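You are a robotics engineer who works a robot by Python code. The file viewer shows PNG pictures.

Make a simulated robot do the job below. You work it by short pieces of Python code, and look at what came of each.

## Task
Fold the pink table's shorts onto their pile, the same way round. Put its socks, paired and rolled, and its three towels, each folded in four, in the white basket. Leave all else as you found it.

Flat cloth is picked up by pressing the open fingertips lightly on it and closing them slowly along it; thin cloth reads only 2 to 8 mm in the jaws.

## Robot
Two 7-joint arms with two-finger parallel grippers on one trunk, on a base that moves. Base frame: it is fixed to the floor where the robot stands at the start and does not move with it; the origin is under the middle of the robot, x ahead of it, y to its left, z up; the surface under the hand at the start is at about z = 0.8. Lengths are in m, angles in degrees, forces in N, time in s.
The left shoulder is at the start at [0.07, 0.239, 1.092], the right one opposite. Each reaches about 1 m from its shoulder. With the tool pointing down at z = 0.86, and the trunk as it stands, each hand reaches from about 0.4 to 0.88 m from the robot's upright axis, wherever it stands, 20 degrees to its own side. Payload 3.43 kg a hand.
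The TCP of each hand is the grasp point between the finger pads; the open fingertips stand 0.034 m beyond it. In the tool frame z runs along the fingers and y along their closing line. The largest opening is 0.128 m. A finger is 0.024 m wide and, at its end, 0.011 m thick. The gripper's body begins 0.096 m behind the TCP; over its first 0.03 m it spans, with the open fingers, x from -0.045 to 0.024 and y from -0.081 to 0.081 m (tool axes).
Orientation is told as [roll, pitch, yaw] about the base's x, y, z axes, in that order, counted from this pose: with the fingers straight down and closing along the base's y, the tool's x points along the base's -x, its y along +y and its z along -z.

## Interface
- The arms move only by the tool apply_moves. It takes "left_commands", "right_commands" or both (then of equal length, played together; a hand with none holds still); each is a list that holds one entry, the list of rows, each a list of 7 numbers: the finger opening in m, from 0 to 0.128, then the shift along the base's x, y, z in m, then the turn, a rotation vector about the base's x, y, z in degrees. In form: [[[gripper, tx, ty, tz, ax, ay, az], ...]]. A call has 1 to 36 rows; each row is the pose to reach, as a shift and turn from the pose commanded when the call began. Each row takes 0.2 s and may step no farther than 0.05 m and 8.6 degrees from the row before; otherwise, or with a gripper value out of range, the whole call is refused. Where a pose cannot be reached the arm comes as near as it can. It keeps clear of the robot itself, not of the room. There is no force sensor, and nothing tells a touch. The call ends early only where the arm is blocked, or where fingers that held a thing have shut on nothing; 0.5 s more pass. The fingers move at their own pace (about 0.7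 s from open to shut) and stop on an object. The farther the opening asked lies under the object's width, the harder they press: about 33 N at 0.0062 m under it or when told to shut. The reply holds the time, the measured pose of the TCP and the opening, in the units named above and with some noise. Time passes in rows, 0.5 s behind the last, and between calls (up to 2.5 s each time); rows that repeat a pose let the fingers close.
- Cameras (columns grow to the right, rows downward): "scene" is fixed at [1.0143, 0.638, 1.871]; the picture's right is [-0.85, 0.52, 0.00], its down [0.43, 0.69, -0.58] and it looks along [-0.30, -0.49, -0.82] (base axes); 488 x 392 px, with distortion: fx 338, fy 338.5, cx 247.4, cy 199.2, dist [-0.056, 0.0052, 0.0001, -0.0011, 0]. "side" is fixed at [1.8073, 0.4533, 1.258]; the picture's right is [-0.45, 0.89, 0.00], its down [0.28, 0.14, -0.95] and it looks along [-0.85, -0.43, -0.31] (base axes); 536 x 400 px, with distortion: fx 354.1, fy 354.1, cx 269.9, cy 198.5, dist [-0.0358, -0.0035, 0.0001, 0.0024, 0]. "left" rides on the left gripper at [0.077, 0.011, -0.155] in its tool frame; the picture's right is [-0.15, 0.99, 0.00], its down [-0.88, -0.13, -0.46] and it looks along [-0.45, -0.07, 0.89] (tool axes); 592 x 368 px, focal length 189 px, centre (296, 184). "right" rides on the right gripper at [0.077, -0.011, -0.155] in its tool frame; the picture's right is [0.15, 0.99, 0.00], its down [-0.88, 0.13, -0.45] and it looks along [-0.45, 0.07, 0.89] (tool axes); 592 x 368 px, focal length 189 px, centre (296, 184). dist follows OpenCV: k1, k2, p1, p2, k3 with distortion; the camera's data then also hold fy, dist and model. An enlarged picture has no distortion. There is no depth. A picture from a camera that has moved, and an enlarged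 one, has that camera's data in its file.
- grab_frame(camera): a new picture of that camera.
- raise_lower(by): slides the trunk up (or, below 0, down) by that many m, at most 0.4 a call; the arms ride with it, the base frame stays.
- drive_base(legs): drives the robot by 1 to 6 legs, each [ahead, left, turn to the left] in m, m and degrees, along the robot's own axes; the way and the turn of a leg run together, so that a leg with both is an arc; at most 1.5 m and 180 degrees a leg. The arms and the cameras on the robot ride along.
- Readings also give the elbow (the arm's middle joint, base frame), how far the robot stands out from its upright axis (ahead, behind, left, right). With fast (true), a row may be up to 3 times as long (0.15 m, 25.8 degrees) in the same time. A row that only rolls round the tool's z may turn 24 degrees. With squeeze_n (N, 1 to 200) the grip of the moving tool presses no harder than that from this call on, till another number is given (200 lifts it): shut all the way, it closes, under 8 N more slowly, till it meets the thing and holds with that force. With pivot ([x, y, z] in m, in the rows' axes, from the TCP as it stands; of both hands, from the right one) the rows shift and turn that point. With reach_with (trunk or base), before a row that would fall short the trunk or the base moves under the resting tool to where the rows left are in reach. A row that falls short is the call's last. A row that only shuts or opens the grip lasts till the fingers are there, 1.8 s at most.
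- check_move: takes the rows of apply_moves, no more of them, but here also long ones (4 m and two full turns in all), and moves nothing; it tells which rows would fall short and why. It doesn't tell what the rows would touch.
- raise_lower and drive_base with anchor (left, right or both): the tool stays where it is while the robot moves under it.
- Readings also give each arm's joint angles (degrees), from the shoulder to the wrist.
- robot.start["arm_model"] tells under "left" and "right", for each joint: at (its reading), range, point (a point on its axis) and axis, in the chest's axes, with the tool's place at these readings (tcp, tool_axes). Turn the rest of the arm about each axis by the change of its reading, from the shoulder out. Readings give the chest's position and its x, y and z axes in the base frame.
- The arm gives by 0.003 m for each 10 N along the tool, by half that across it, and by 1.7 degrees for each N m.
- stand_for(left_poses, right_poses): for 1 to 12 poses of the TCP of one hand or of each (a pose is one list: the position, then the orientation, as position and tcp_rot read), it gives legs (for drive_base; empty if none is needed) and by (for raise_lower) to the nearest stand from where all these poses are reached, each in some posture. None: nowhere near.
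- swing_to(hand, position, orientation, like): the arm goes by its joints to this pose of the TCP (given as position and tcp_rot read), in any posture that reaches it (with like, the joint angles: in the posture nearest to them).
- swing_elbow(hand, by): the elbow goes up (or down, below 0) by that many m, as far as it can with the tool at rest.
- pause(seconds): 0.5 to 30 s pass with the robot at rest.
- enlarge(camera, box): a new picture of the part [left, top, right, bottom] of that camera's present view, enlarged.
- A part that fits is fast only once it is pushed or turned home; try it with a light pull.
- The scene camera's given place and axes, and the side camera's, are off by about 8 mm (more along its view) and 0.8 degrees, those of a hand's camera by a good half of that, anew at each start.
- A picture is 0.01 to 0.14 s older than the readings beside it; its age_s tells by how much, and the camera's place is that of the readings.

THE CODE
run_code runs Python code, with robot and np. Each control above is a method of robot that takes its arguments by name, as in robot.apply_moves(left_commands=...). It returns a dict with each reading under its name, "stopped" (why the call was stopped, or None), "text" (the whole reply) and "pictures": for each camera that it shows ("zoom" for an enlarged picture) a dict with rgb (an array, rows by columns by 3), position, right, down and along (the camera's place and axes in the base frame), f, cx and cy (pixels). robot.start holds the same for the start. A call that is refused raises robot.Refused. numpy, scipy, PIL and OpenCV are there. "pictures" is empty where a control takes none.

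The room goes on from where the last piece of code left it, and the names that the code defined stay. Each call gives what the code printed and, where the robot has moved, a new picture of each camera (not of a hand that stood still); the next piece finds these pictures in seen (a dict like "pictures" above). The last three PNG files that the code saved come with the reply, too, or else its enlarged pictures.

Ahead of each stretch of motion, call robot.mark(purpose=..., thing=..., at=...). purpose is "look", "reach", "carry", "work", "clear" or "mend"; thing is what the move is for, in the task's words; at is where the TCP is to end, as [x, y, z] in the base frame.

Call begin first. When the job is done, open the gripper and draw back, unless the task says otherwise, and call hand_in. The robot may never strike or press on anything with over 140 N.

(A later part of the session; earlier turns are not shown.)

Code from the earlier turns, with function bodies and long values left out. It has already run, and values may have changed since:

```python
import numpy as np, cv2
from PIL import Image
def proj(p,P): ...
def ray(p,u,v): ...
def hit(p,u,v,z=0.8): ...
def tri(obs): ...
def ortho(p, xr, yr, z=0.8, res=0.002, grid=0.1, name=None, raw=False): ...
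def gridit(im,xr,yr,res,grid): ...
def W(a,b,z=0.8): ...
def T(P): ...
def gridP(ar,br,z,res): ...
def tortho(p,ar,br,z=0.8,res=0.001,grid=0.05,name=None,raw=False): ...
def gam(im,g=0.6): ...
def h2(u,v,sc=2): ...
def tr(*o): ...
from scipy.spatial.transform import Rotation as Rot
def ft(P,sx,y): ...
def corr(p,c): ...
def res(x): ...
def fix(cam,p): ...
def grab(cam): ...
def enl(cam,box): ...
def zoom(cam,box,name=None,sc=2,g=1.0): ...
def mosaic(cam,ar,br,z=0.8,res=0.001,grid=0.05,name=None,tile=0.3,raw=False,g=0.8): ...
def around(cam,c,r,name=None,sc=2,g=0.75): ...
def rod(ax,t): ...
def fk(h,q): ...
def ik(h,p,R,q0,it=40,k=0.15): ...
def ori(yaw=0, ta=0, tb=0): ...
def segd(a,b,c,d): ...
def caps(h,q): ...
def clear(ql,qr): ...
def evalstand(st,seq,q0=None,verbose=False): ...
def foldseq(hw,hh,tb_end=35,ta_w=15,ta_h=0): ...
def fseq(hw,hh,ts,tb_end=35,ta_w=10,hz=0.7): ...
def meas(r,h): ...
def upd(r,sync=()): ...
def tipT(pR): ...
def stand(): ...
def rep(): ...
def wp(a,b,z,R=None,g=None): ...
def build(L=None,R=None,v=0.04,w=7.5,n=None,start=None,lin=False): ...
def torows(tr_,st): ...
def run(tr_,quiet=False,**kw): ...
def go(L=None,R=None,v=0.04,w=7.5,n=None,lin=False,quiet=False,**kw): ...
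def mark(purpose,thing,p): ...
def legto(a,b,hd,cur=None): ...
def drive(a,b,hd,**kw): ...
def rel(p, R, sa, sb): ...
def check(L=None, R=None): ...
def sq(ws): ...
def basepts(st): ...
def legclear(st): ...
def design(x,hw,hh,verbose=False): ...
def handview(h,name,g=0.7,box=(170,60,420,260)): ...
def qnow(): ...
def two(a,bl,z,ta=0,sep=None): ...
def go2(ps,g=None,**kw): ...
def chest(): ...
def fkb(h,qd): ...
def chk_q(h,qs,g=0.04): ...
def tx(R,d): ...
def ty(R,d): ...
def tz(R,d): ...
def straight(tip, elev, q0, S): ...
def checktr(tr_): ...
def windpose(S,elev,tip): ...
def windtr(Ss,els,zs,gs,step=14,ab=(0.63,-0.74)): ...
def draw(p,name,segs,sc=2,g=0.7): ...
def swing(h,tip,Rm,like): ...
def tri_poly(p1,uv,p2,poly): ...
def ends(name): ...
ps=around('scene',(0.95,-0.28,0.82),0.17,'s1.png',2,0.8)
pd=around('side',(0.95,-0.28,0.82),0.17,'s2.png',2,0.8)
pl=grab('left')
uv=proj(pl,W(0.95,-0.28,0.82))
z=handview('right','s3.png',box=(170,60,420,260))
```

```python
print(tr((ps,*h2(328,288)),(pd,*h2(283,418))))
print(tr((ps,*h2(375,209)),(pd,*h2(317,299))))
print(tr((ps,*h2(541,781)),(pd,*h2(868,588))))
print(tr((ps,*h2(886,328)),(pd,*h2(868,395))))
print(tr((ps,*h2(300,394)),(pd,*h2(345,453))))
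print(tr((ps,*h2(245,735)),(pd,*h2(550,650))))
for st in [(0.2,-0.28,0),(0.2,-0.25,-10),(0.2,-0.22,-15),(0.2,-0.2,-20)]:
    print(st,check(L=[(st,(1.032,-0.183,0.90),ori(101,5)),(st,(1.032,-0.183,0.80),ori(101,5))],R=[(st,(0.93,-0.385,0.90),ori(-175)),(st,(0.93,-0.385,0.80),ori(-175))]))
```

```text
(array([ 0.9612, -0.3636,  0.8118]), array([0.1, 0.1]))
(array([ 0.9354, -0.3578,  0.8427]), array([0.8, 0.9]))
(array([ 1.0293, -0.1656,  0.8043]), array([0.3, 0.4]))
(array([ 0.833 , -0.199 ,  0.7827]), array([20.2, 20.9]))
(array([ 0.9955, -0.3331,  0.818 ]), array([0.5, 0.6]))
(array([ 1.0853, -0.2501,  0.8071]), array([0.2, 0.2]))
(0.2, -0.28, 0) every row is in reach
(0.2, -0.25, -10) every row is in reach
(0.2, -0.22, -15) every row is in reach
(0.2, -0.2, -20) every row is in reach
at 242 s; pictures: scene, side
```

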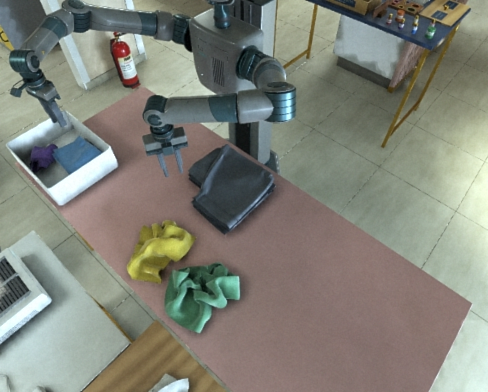

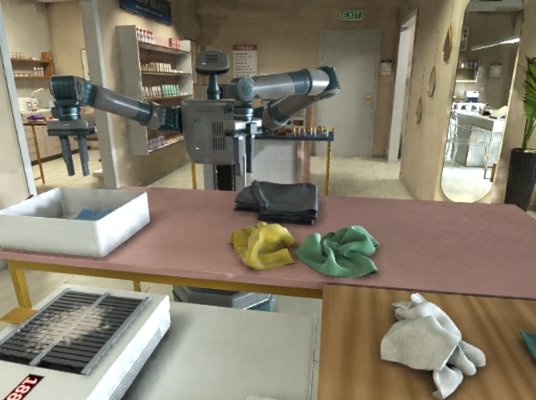

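```python
mosaic('scene',(0.78,1.12),(-0.42,-0.08),0.805,0.0005,name='s1.png',tile=0.4,g=0.8)
PL=(1.022,-0.188,0.8015);PR=(0.855,-0.215,0.8015)
for st in [(0.2,-0.15,-15),(0.2,-0.05,-25),(0.2,0.0,-30),(0.2,0.05,-35)]:
  for t in (0,10,20):
    RR=ty(ori(-168),0) if t==0 else ori(-168,t*0.98,t*0.2)
    e=evalstand((*st,1.09),sq([dict(left=(PL,ori(33)),right=(PR,RR))]),qnow())
    print(st,t,e,check(L=[(st,(PL[0],PL[1],0.9),ori(33)),(st,PL,ori(33))],R=[(st,(PR[0]-0.04,PR[1],0.9),RR),(st,PR,RR)])[:150])
```

```text
(0.2, -0.15, -15) 0 (np.float64(0.0), np.float64(0.011), 19) every row is in reach
(0.2, -0.15, -15) 10 (np.float64(0.0), np.float64(0.047), 24) every row is in reach
(0.2, -0.15, -15) 20 (np.float64(0.0), np.float64(0.082), 27) every row is in reach
(0.2, -0.05, -25) 0 (np.float64(0.0), np.float64(0.026), 16) every row is in reach
(0.2, -0.05, -25) 10 (np.float64(0.0), np.float64(0.064), 22) every row is in reach
(0.2, -0.05, -25) 20 (np.float64(0.0), np.float64(0.102), 26) every row is in reach
(0.2, 0.0, -30) 0 (np.float64(0.0), np.float64(0.029), 13) every row is in reach
(0.2, 0.0, -30) 10 (np.float64(0.0), np.float64(0.068), 20) every row is in reach
(0.2, 0.0, -30) 20 (np.float64(0.0), np.float64(0.107), 25) every row is in reach
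(0.2, 0.05, -35) 0 (np.float64(0.001), np.float64(0.032), 9) every row is in reach
(0.2, 0.05, -35) 10 (np.float64(0.0), np.float64(0.071), 17) every row is in reach
(0.2, 0.05, -35) 20 (np.float64(0.0), np.float64(0.109), 23) every row is in reach
at 242 s; pictures: scene, side, s1.png
```

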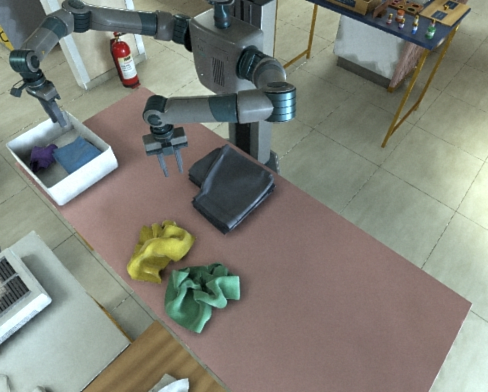

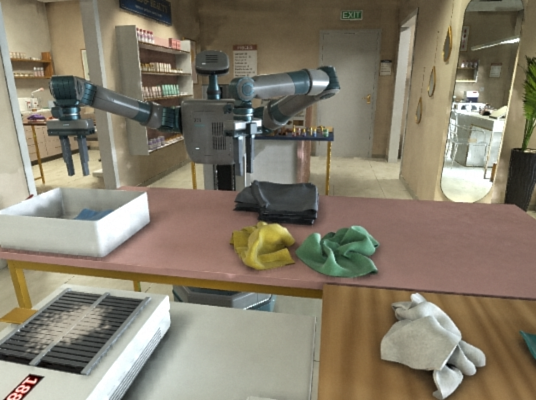

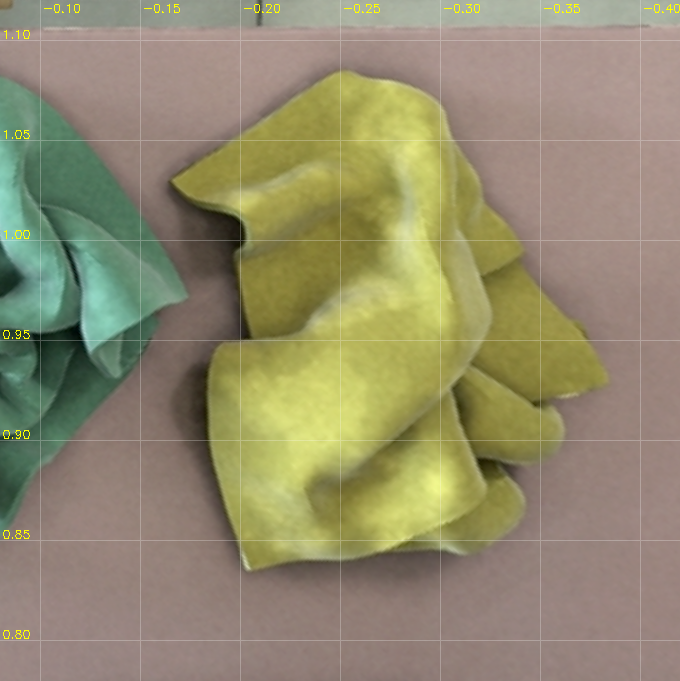

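```python
mark('reach','yellow towel',(0.93,-0.2,0.87))
drive(0.19,-0.13,-18)
RL=ori(25); RR=ori(-168,12,2)
tr_=build(L=[wp(0.97,-0.13,0.93,ori(35),0.036),wp(1.02,-0.185,0.87,RL,0.036)],R=[wp(0.82,-0.30,0.945,ori(-168,9,1.5),0.036),wp(0.84,-0.212,0.87,RR,0.036)],v=0.045)
print(checktr(tr_)); run(tr_)
hl=handview('left','s1.png'); hr=handview('right','s2.png')
```

```text
left tip [ 0.8461 -0.0599  0.9703] cmd [ 0.8461 -0.0599  0.9703] w 0.0387 dir [-0.  0. -1.] q [123, 44, -115, 101, -67, 85, -69]
right tip [ 0.8122 -0.5914  0.9792] cmd [ 0.8122 -0.5914  0.9792] w 0.0371 dir [-0.  0. -1.] q [113, 28, -110, 67, -68, 91, 26]
t 245.3 stand [  0.191  -0.127 -18.3  ] chest z 1.0909 stopped None
every row is in reach
left tip [ 1.0206 -0.1843  0.8699] cmd [ 1.02  -0.185  0.87 ] w 0.0357 dir [-0.  0. -1.] q [102, 17, -112, 47, -69, 84, -110]
right tip [ 0.8403 -0.2114  0.8702] cmd [ 0.84  -0.212  0.87 ] w 0.0371 dir [ 0.21  0.03 -0.98] q [108, 1, -108, 84, -80, 68, 51]
t 249.0 stand [  0.191  -0.127 -18.3  ] chest z 1.0905 stopped None
at 249 s; pictures: scene, right, left, side, s1.png, s2.png
```

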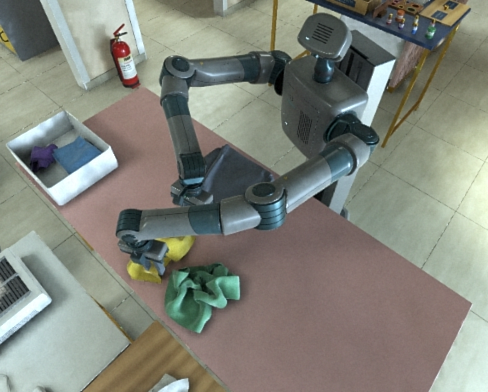

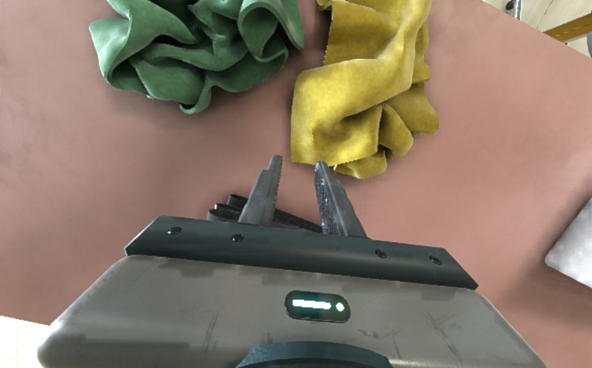

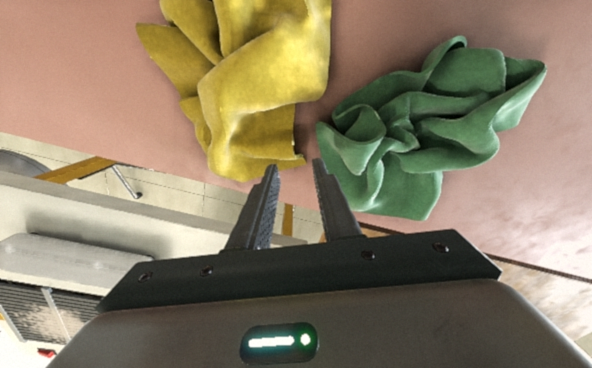

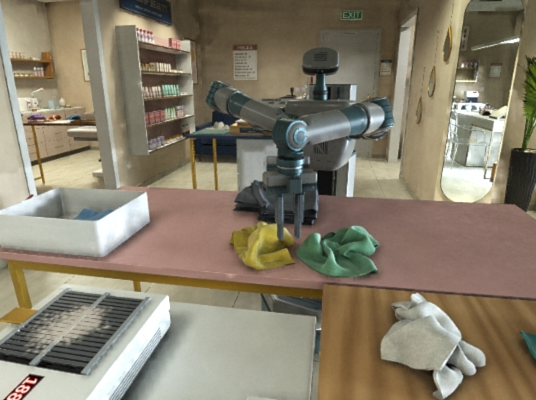

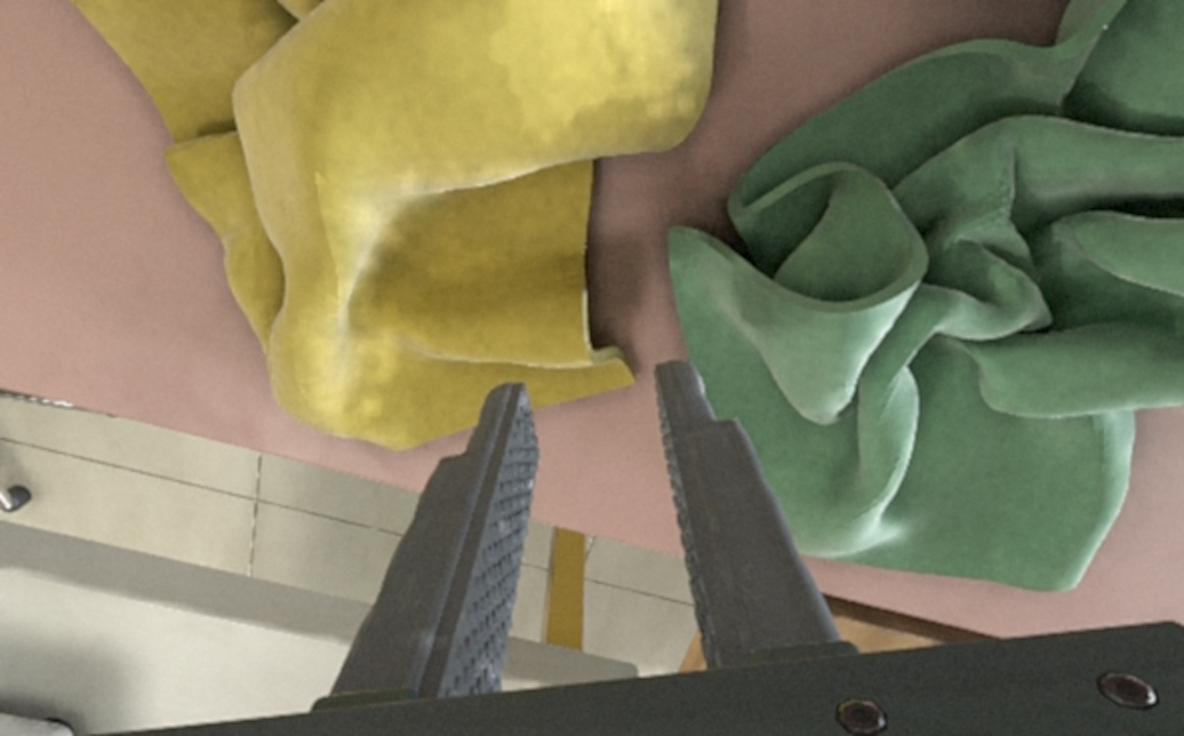

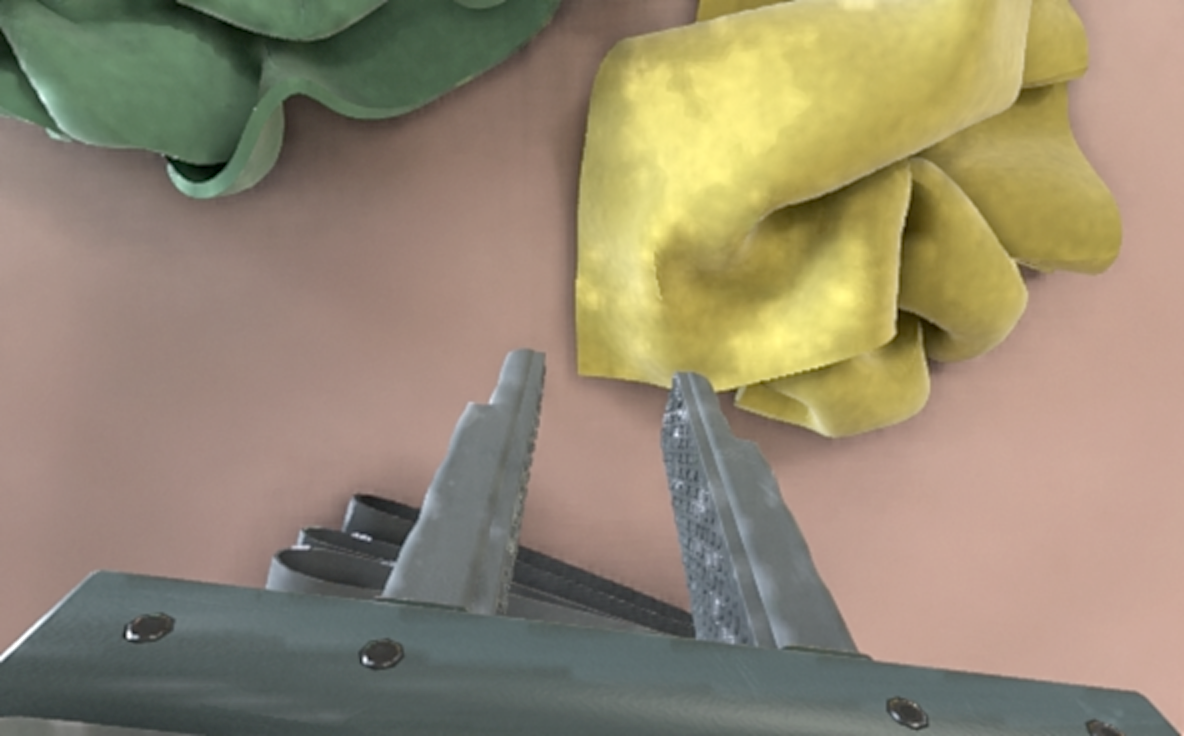

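```python
print('Y1',tr((hl,*h2(634,382)),(ps,*h2(541,781)),(pd,*h2(868,588))), T(hit(hl,*h2(634,382),0.804)))
print('bump',tr((hl,*h2(587,350)),(pd,*h2(797,461))))
print('bump',tr_poly if False else tr((hl,*h2(587,352)),(ps,*h2(522,665))))
print('Y2',tr((hr,*h2(580,375)),(ps,*h2(886,328))), T(hit(hr,*h2(580,375),0.804)))
print('Y4',T(hit(hr,*h2(738,402),0.806)))
zl=zoom('left',(240,110,380,200)); zr=zoom('right',(250,90,390,190))
a=tortho(zl,(0.95,1.09),(-0.26,-0.10),0.805,0.00025,0.02); b=tortho(zr,(0.79,0.93),(-0.31,-0.15),0.805,0.00025,0.02)
Image.fromarray(gam(np.hstack([a,b]),0.8)).save('s1.png')
p=around('side',(0.93,-0.2,0.82),0.10,'s2.png',2,0.8)
```

```text
Y1 (array([ 1.0304, -0.1654,  0.8052]), array([1.1, 1.6, 0.5])) [ 1.03166163 -0.16533164  0.804     ]
bump (array([ 1.0143, -0.1891,  0.8365]), array([0.2, 0.2]))
bump (array([ 1.0131, -0.1875,  0.8369]), array([3.2, 3.3]))
Y2 (array([ 0.8344, -0.207 ,  0.7998]), array([0.4, 0.5])) [ 0.83524328 -0.20687981  0.804     ]
Y4 [ 0.84661943 -0.2695      0.806     ]
Traceback (most recent call last):
  File "code98", line 8, in <module>
    Image.fromarray(gam(np.hstack([a,b]),0.8)).save('s1.png')
                        ~~~~~~~~~^^^^^^^
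ValueError: all the input array dimensions except for the concatenation axis must match exactly, but along dimension 0, the array at index 0 has size 561 and the array at index 1 has size 560
at 249 s; pictures: 436_zoom.png, 437_zoom.png
```

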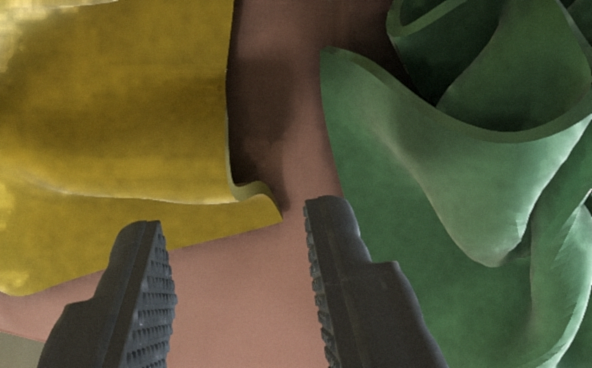

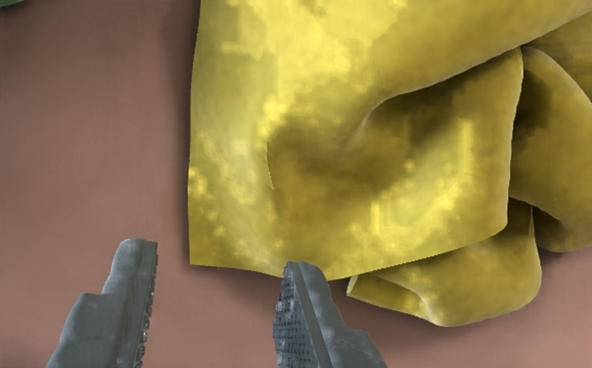

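```python
RL=ori(36); RR=ori(-167,7,1.5)
nL=np.array([-0.59,0.81,0]); nR=np.array([-0.22,0.975,0])
PL=np.array([1.0216,-0.1719,0.8015])-0.012*nL; PR=np.array([0.8486,-0.2040,0.8025])-0.0105*nR
print(evalstand((*stand(),1.09),sq([dict(left=(PL,RL),right=(PR,RR))]),qnow()))
mark('reach','yellow towel',PL)
tr_=build(L=[wp(PL[0]+0.002,PL[1],0.835,RL,0.036),wp(*PL)],R=[wp(PR[0]-0.003,PR[1],0.835,RR,0.038),wp(*PR)],v=[0.025,0.013])
print(checktr(tr_)); run(tr_)
hl=handview('left','s1.png',box=(220,110,380,210)); hr=handview('right','s2.png',box=(220,105,380,205))
```

```text
(np.float64(0.0), np.float64(0.044), 21)
every row is in reach
left tip [ 1.029  -0.1809  0.8035] cmd [ 1.0287 -0.1816  0.8015] w 0.0358 dir [ 0.   -0.01 -1.  ] q [96, 16, -113, 45, -71, 79, -100]
right tip [ 0.8517 -0.2138  0.8047] cmd [ 0.8509 -0.2142  0.8025] w 0.0371 dir [ 0.13  0.02 -0.99] q [101, -2, -110, 76, -80, 68, 44]
t 250.6 stand [  0.191  -0.127 -18.3  ] chest z 1.0907 stopped None
at 251 s; pictures: scene, right, left, side, s1.png, s2.png
```

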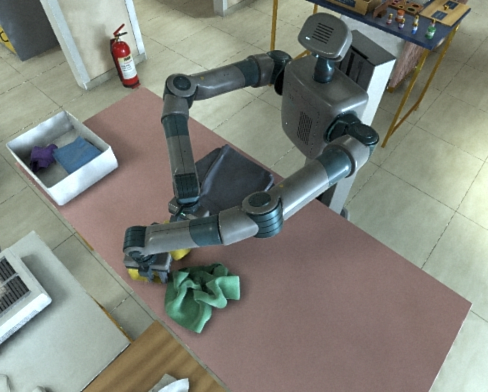

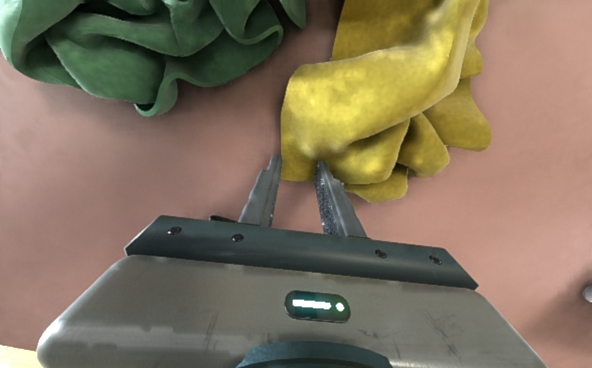

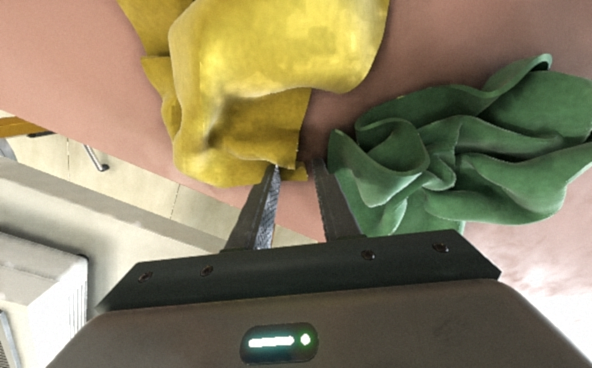

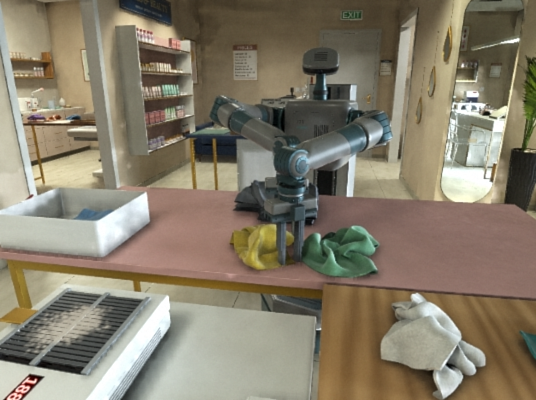

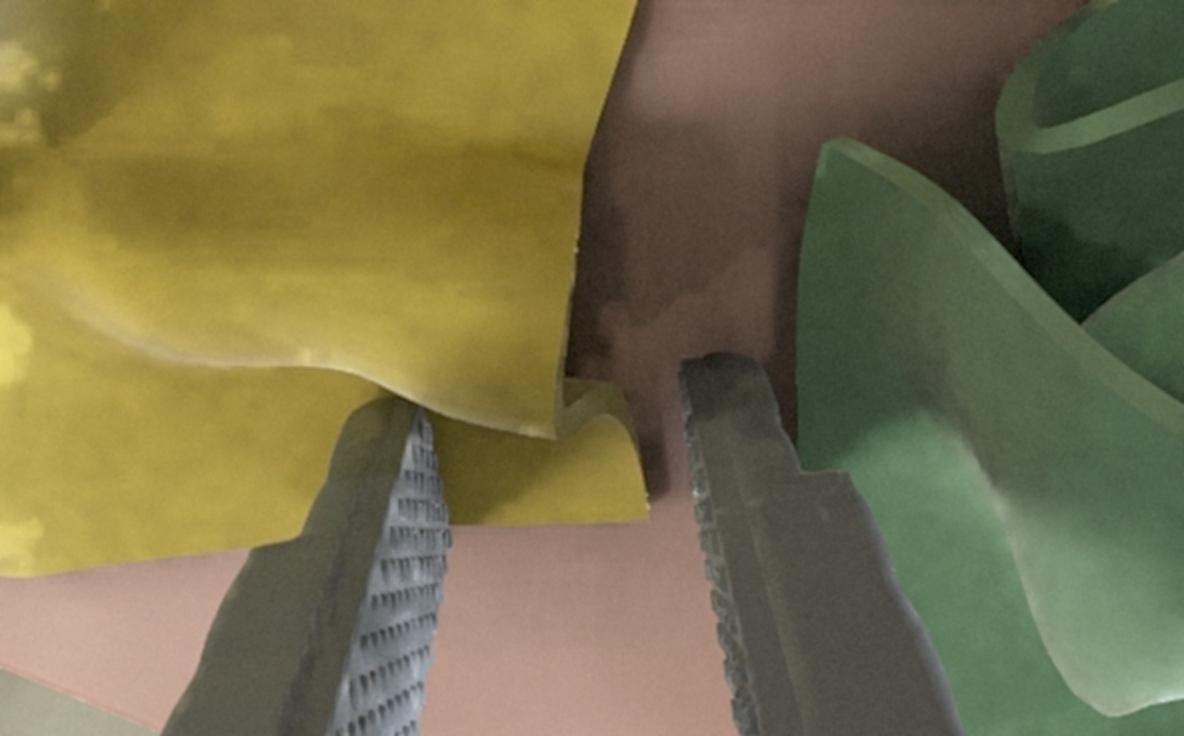

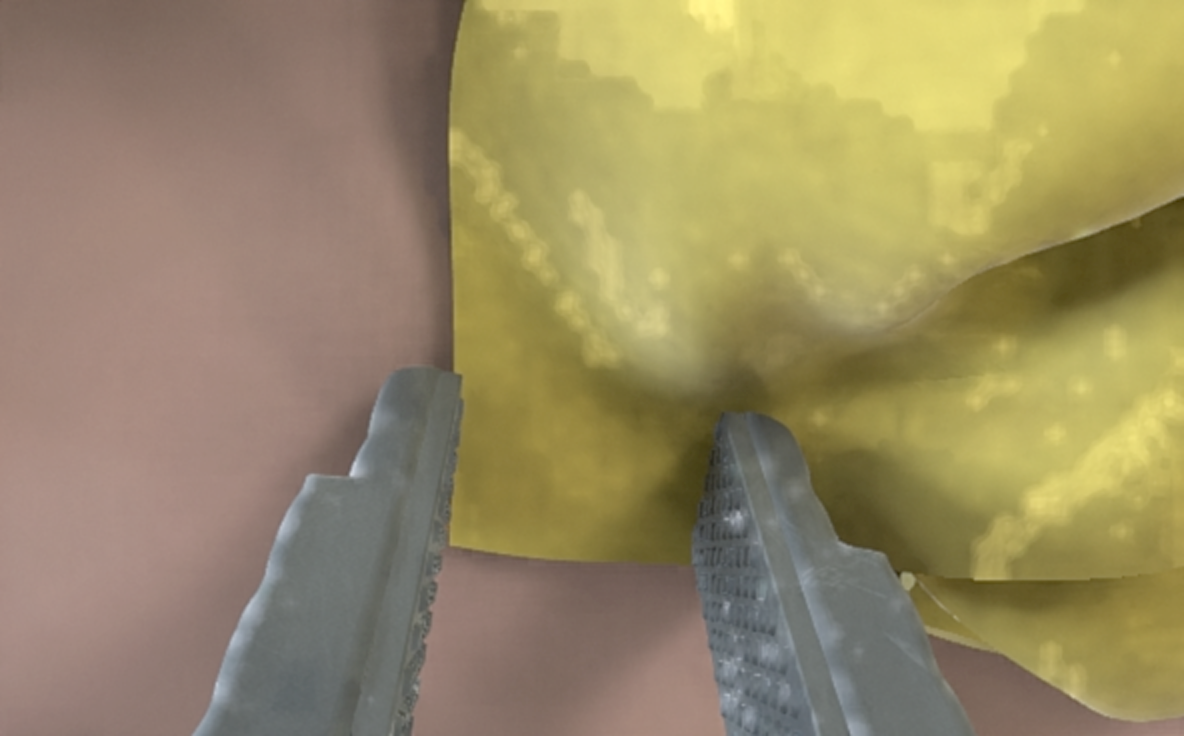

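```python
mark('work','yellow towel',PL+[0.022,0.008,0])
PL2=PL+np.array([0.022,0.007,0]); PR2=PR-0.013*nR
tr_=build(L=[wp(*PL2),wp(*PL2),wp(*PL2)],R=[wp(*PR2,None,0.0),wp(*PR2,None,0.0),wp(PR2[0]-0.03,PR2[1]+0.005,0.835)],n=[5,2,3],lin=True)
run(tr_)
hl=handview('left','s1.png',box=(220,110,380,210)); hr=handview('right','s2.png',box=(220,105,380,205))
```

```text
left tip [ 1.0505 -0.1748  0.8032] cmd [ 1.0507 -0.1746  0.8015] w 0.0355 dir [ 0.   -0.01 -1.  ] q [94, 13, -112, 34, -70, 82, -107]
right tip [ 0.8243 -0.2214  0.8356] cmd [ 0.8238 -0.2219  0.835 ] w 0.0037 dir [ 0.12  0.02 -0.99] q [104, 1, -108, 83, -78, 70, 47]
t 253.2 stand [  0.192  -0.127 -18.3  ] chest z 1.0905 stopped None
at 253 s; pictures: scene, right, left, side, s1.png, s2.png
```

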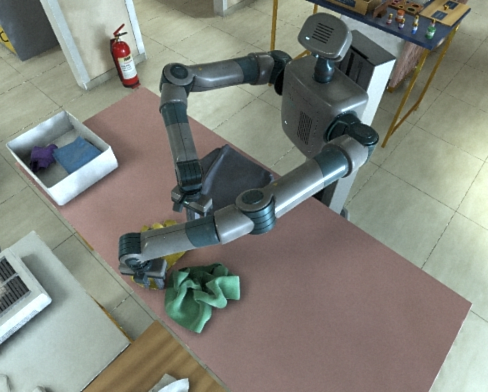

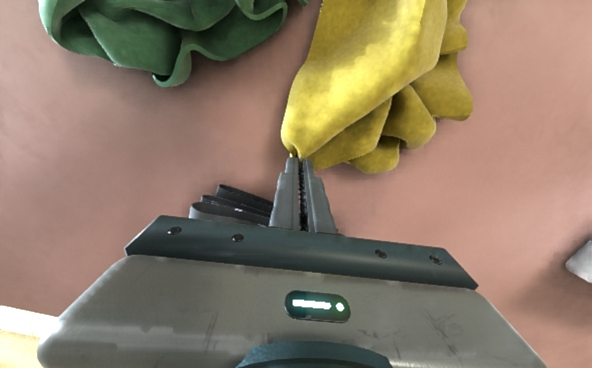

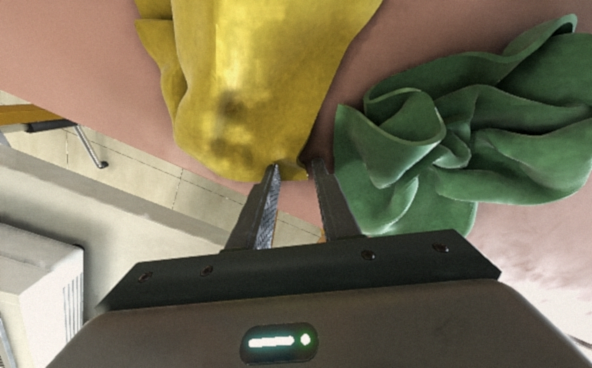

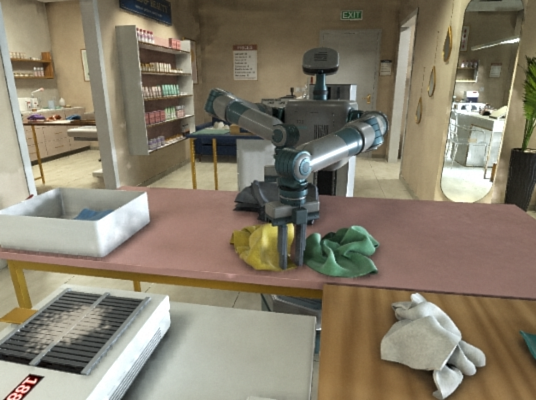

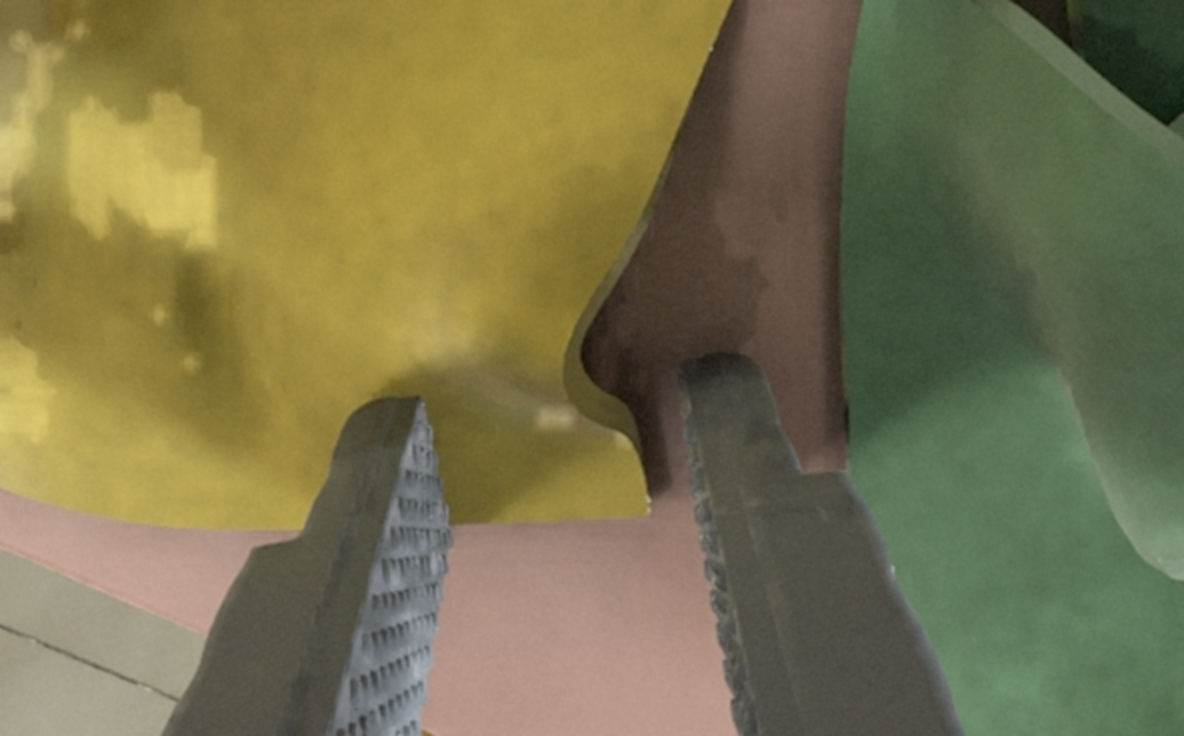

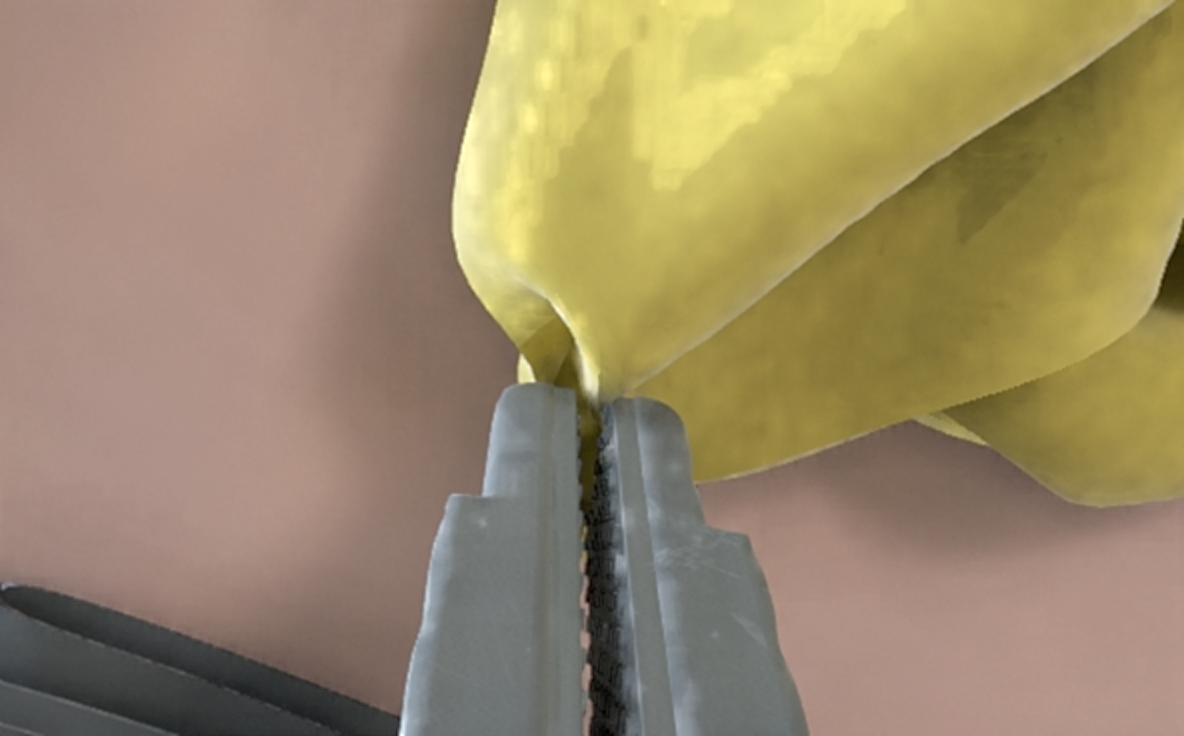

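```python
mark('carry','yellow towel',(1.02,-0.21,0.93))
PL3=PL2-0.013*nL
tr_=build(L=[wp(*PL3,None,0.0),wp(*PL3,None,0.0),wp(PL3[0]-0.008,PL3[1]-0.002,0.84),wp(1.035,-0.195,0.93,ori(40,3,0))],R=[None,None,wp(0.824,-0.228,0.85),wp(0.825,-0.27,0.93,ori(-155,8,3))],n=[5,2,2,3],lin=True)
print(checktr(tr_)); run(tr_)
hl=handview('left','s1.png',box=(190,80,410,220)); hr=handview('right','s2.png',box=(190,80,410,220))
p=around('side',(0.93,-0.25,0.88),0.22,'s3.png',2,0.8)
```

```text
every row is in reach
left tip [ 1.035  -0.1945  0.93  ] cmd [ 1.035 -0.195  0.93 ] w 0.0037 dir [ 0.05  0.   -1.  ] q [106, 14, -112, 42, -68, 87, -97]
right tip [ 0.8248 -0.269   0.9302] cmd [ 0.825 -0.27   0.93 ] w 0.0035 dir [ 0.14  0.05 -0.99] q [110, 8, -103, 85, -74, 75, 30]
t 257.1 stand [  0.191  -0.127 -18.3  ] chest z 1.0912 stopped None
at 257 s; pictures: scene, right, left, side, s1.png, s2.png, s3.png
```

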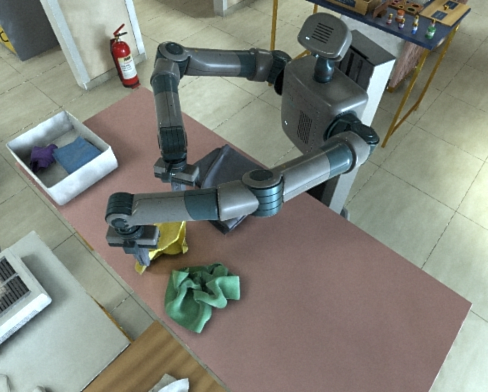

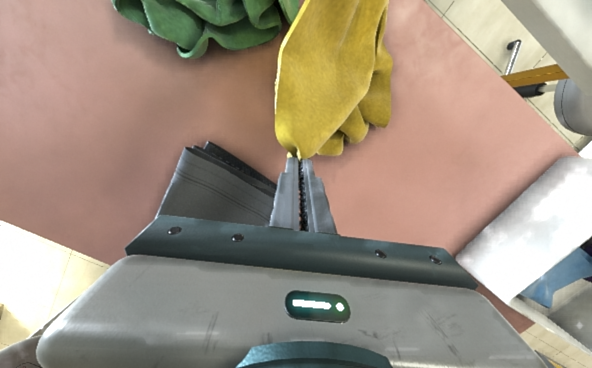

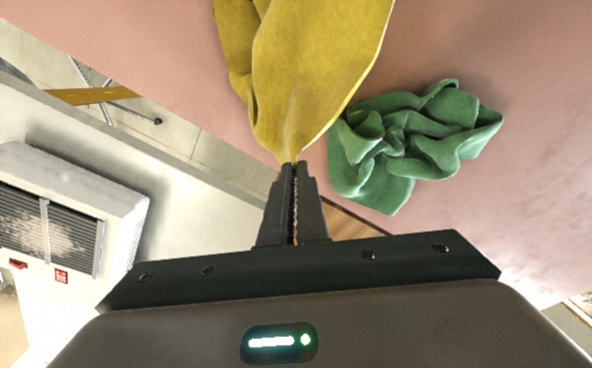

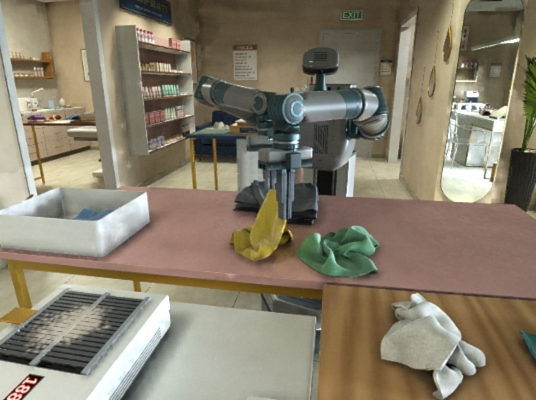

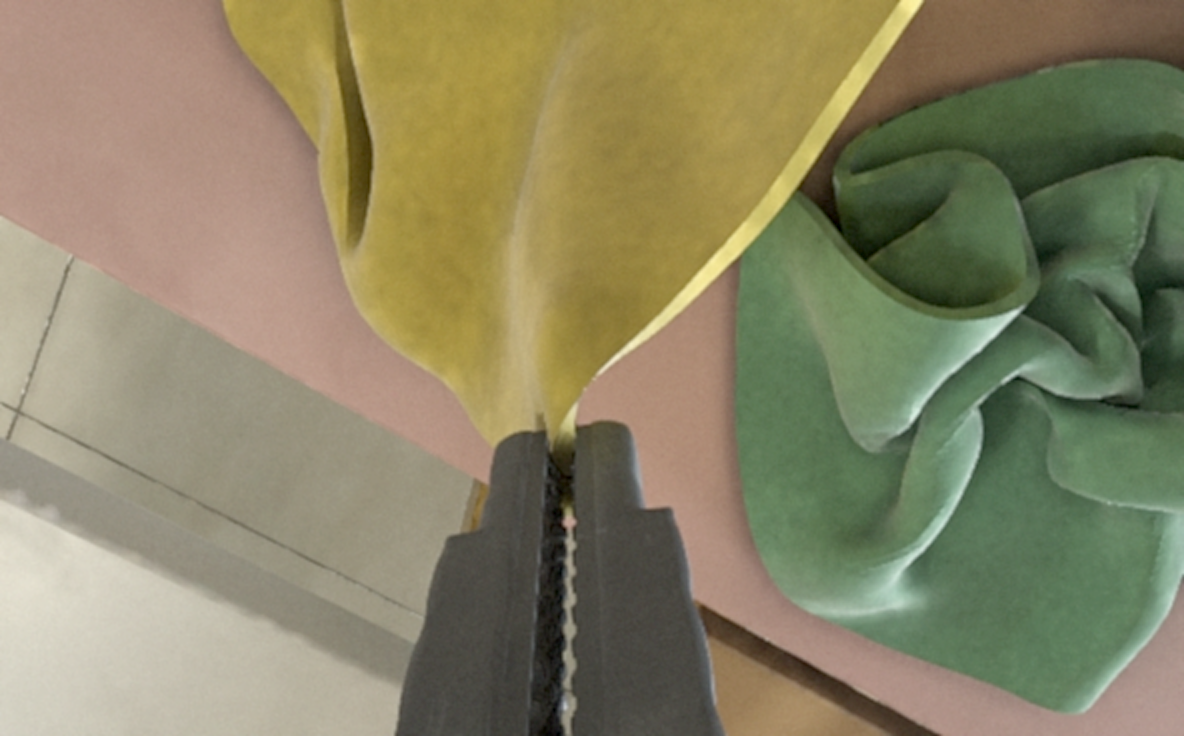

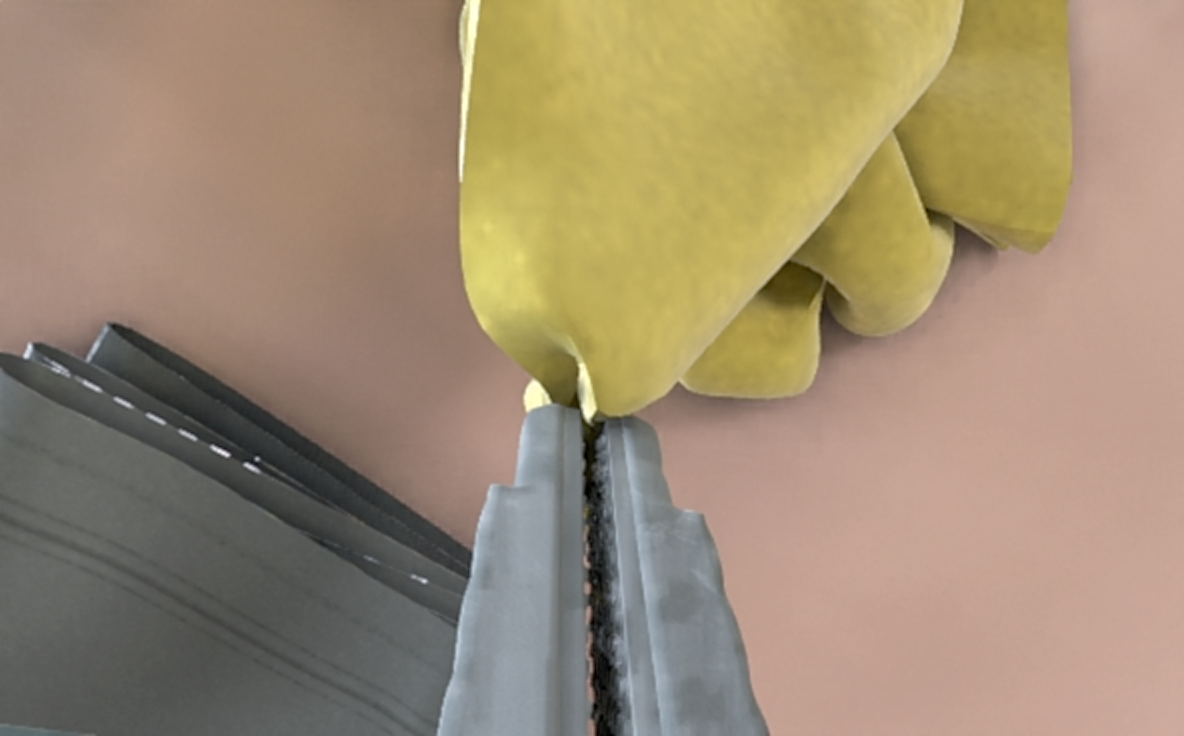

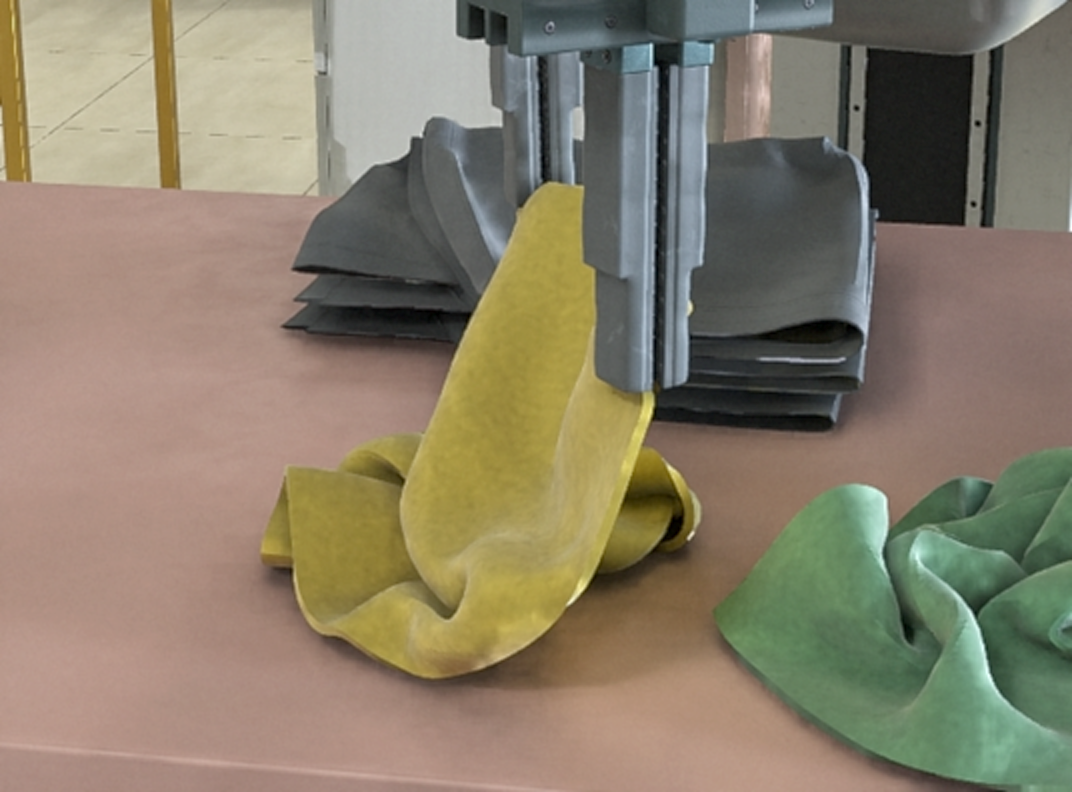

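```python
def pair(a,b,z,ang,sep,t=0,inw=0):
    Rz=Rot.from_euler('z',ang,degrees=True).as_matrix(); d=Rz@np.array([0,1,0.]); c=np.array([a,b,z])
    return dict(left=(c+d*sep/2,Rz@ori(90,t,-inw)),right=(c-d*sep/2,Rz@ori(-90,t,inw)))
ps_=[pair(0.93,-0.265,1.05,-58,0.235,6,4),pair(0.915,-0.29,1.17,-40,0.245,15,4),pair(0.885,-0.32,1.29,-18.3,0.255,25,4)]
print(evalstand((*stand(),1.09),sq(ps_),qnow(),verbose=True))
mark('carry','yellow towel',ps_[-1]['left'][0])
tr_=build(L=[wp(*x['left'][0],x['left'][1]) for x in ps_],R=[wp(*x['right'][0],x['right'][1]) for x in ps_],v=0.035)
c=checktr(tr_); print(c)
if c.startswith('every'):
    run(tr_)
    p1=around('side',(0.885,-0.32,1.08),0.40,'s1.png',2,0.8)
    p2=around('scene',(0.885,-0.32,1.10),0.35,'s2.png',2,0.8)
```

```text
[0.009 0.   ] 0.097 [[110, 4, -123, 13, -49, 99, -121], [117, 8, -101, 71, -69, 90, 10]]
[0. 0.] 0.155 [[126, 14, -121, 40, -48, 90, -91], [126, 10, -99, 65, -71, 96, -15]]
[0. 0.] 0.164 [[143, 16, -124, 58, -51, 83, -58], [131, 14, -95, 55, -73, 95, -47]]
(np.float64(0.009), np.float64(0.097), 11)
every row is in reach
left tip [ 0.9232 -0.1986  1.2913] cmd [ 0.925  -0.1989  1.29  ] w 0.0035 dir [ 0.38 -0.2  -0.9 ] q [139, 21, -109, 62, -63, 90, -51]
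right tip [ 0.8437 -0.4402  1.2911] cmd [ 0.845  -0.4411  1.29  ] w 0.0034 dir [ 0.43 -0.07 -0.9 ] q [131, 15, -91, 59, -76, 98, -44]
t 261.1 stand [  0.191  -0.127 -18.3  ] chest z 1.0908 stopped None
at 262 s; pictures: scene, right, left, side, s1.png, s2.png
```

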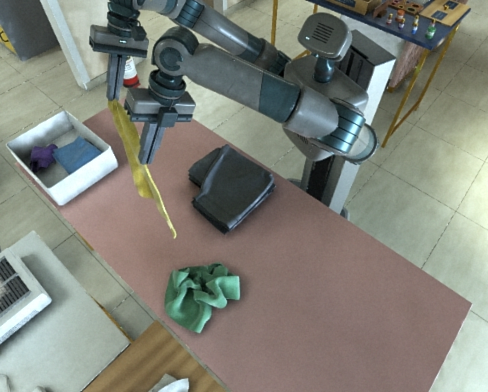

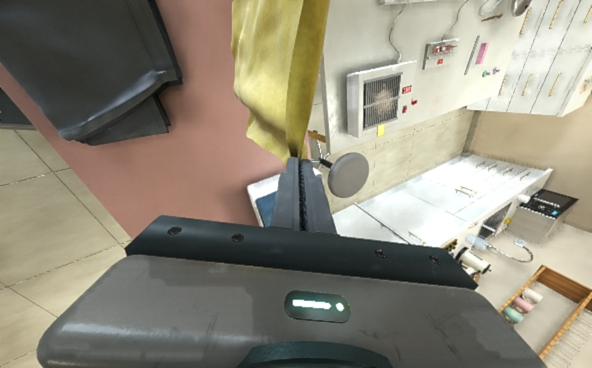

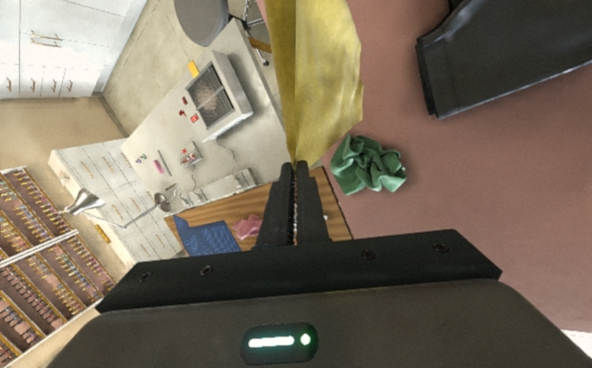

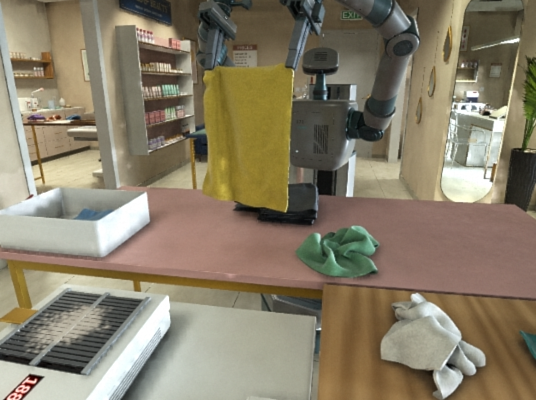

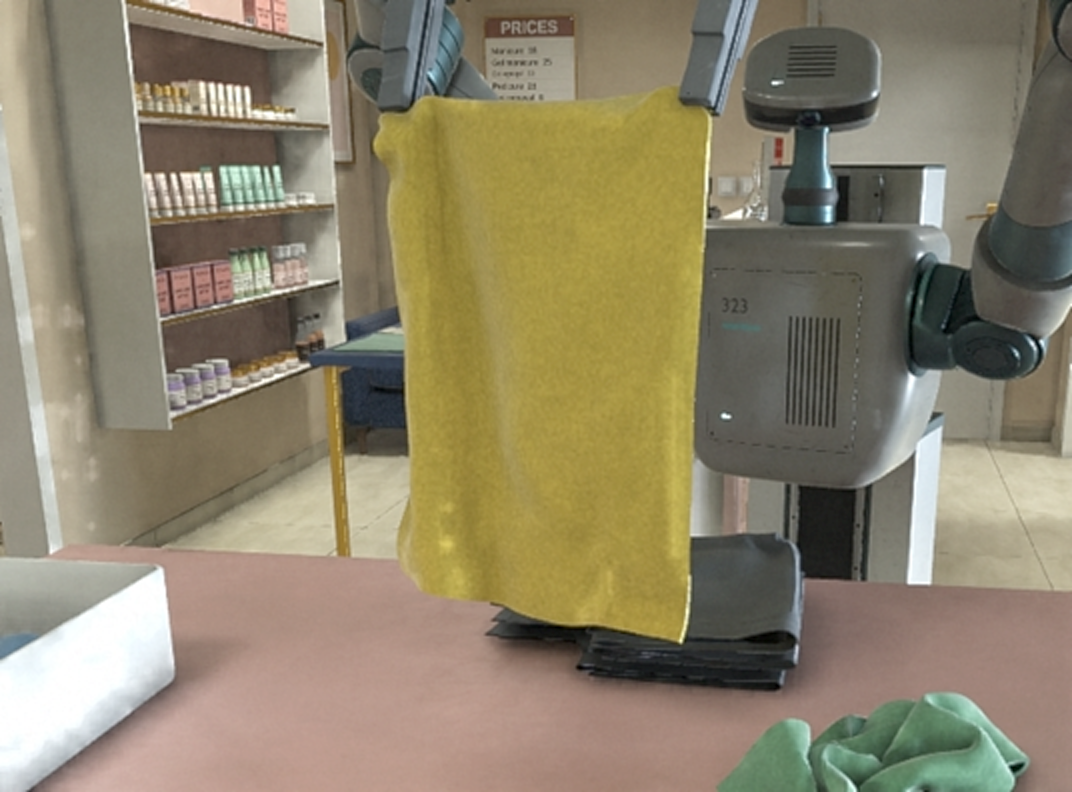

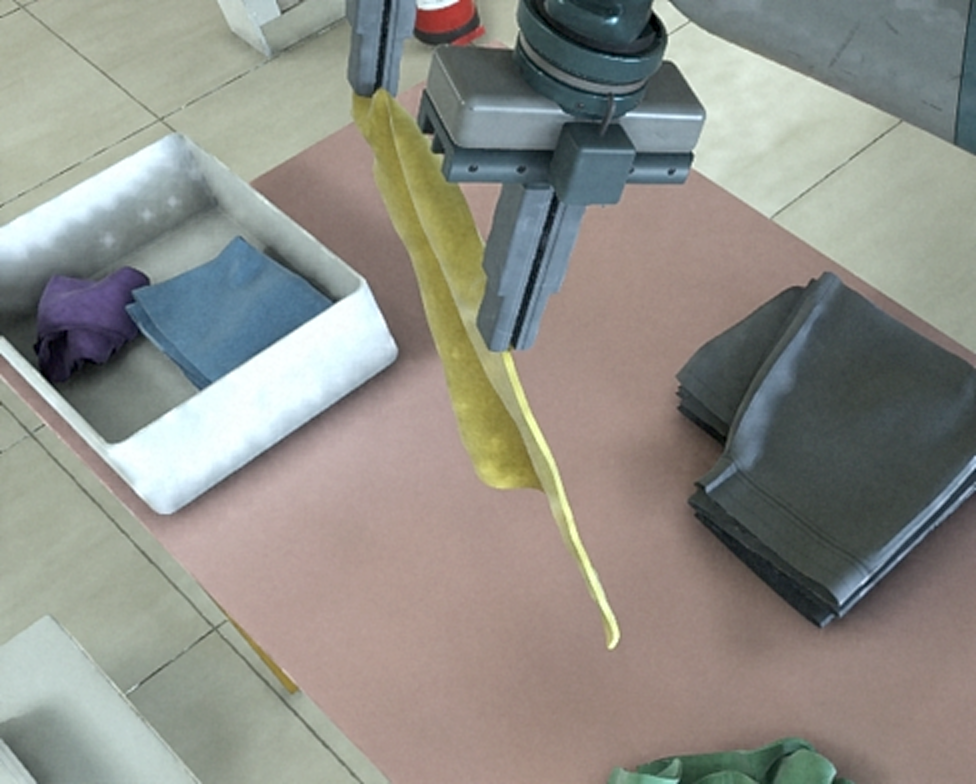

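```python
print(tr((p1,*h2(682,641)),(p2,*h2(611,648))))
print(tr((p1,*h2(710,115)),(p2,*h2(507,352))))
print(tr((p1,*h2(422,594)),(p2,*h2(490,486))))
q1=around('side',(0.86,-0.43,0.92),0.10,'s1.png',2,0.7)
q2=handview('right','s2.png',box=(205,40,345,170))
q3=around('side',(0.885,-0.32,1.27),0.18,'s3.png',2,0.7)
```

```text
(array([ 0.9233, -0.2061,  0.906 ]), array([0.5, 0.5]))
(array([ 0.9263, -0.1904,  1.2855]), array([0.1, 0.1]))
(array([ 0.8894, -0.4153,  0.9149]), array([6.4, 6. ]))
at 265 s; pictures: s1.png, s2.png, s3.png
```

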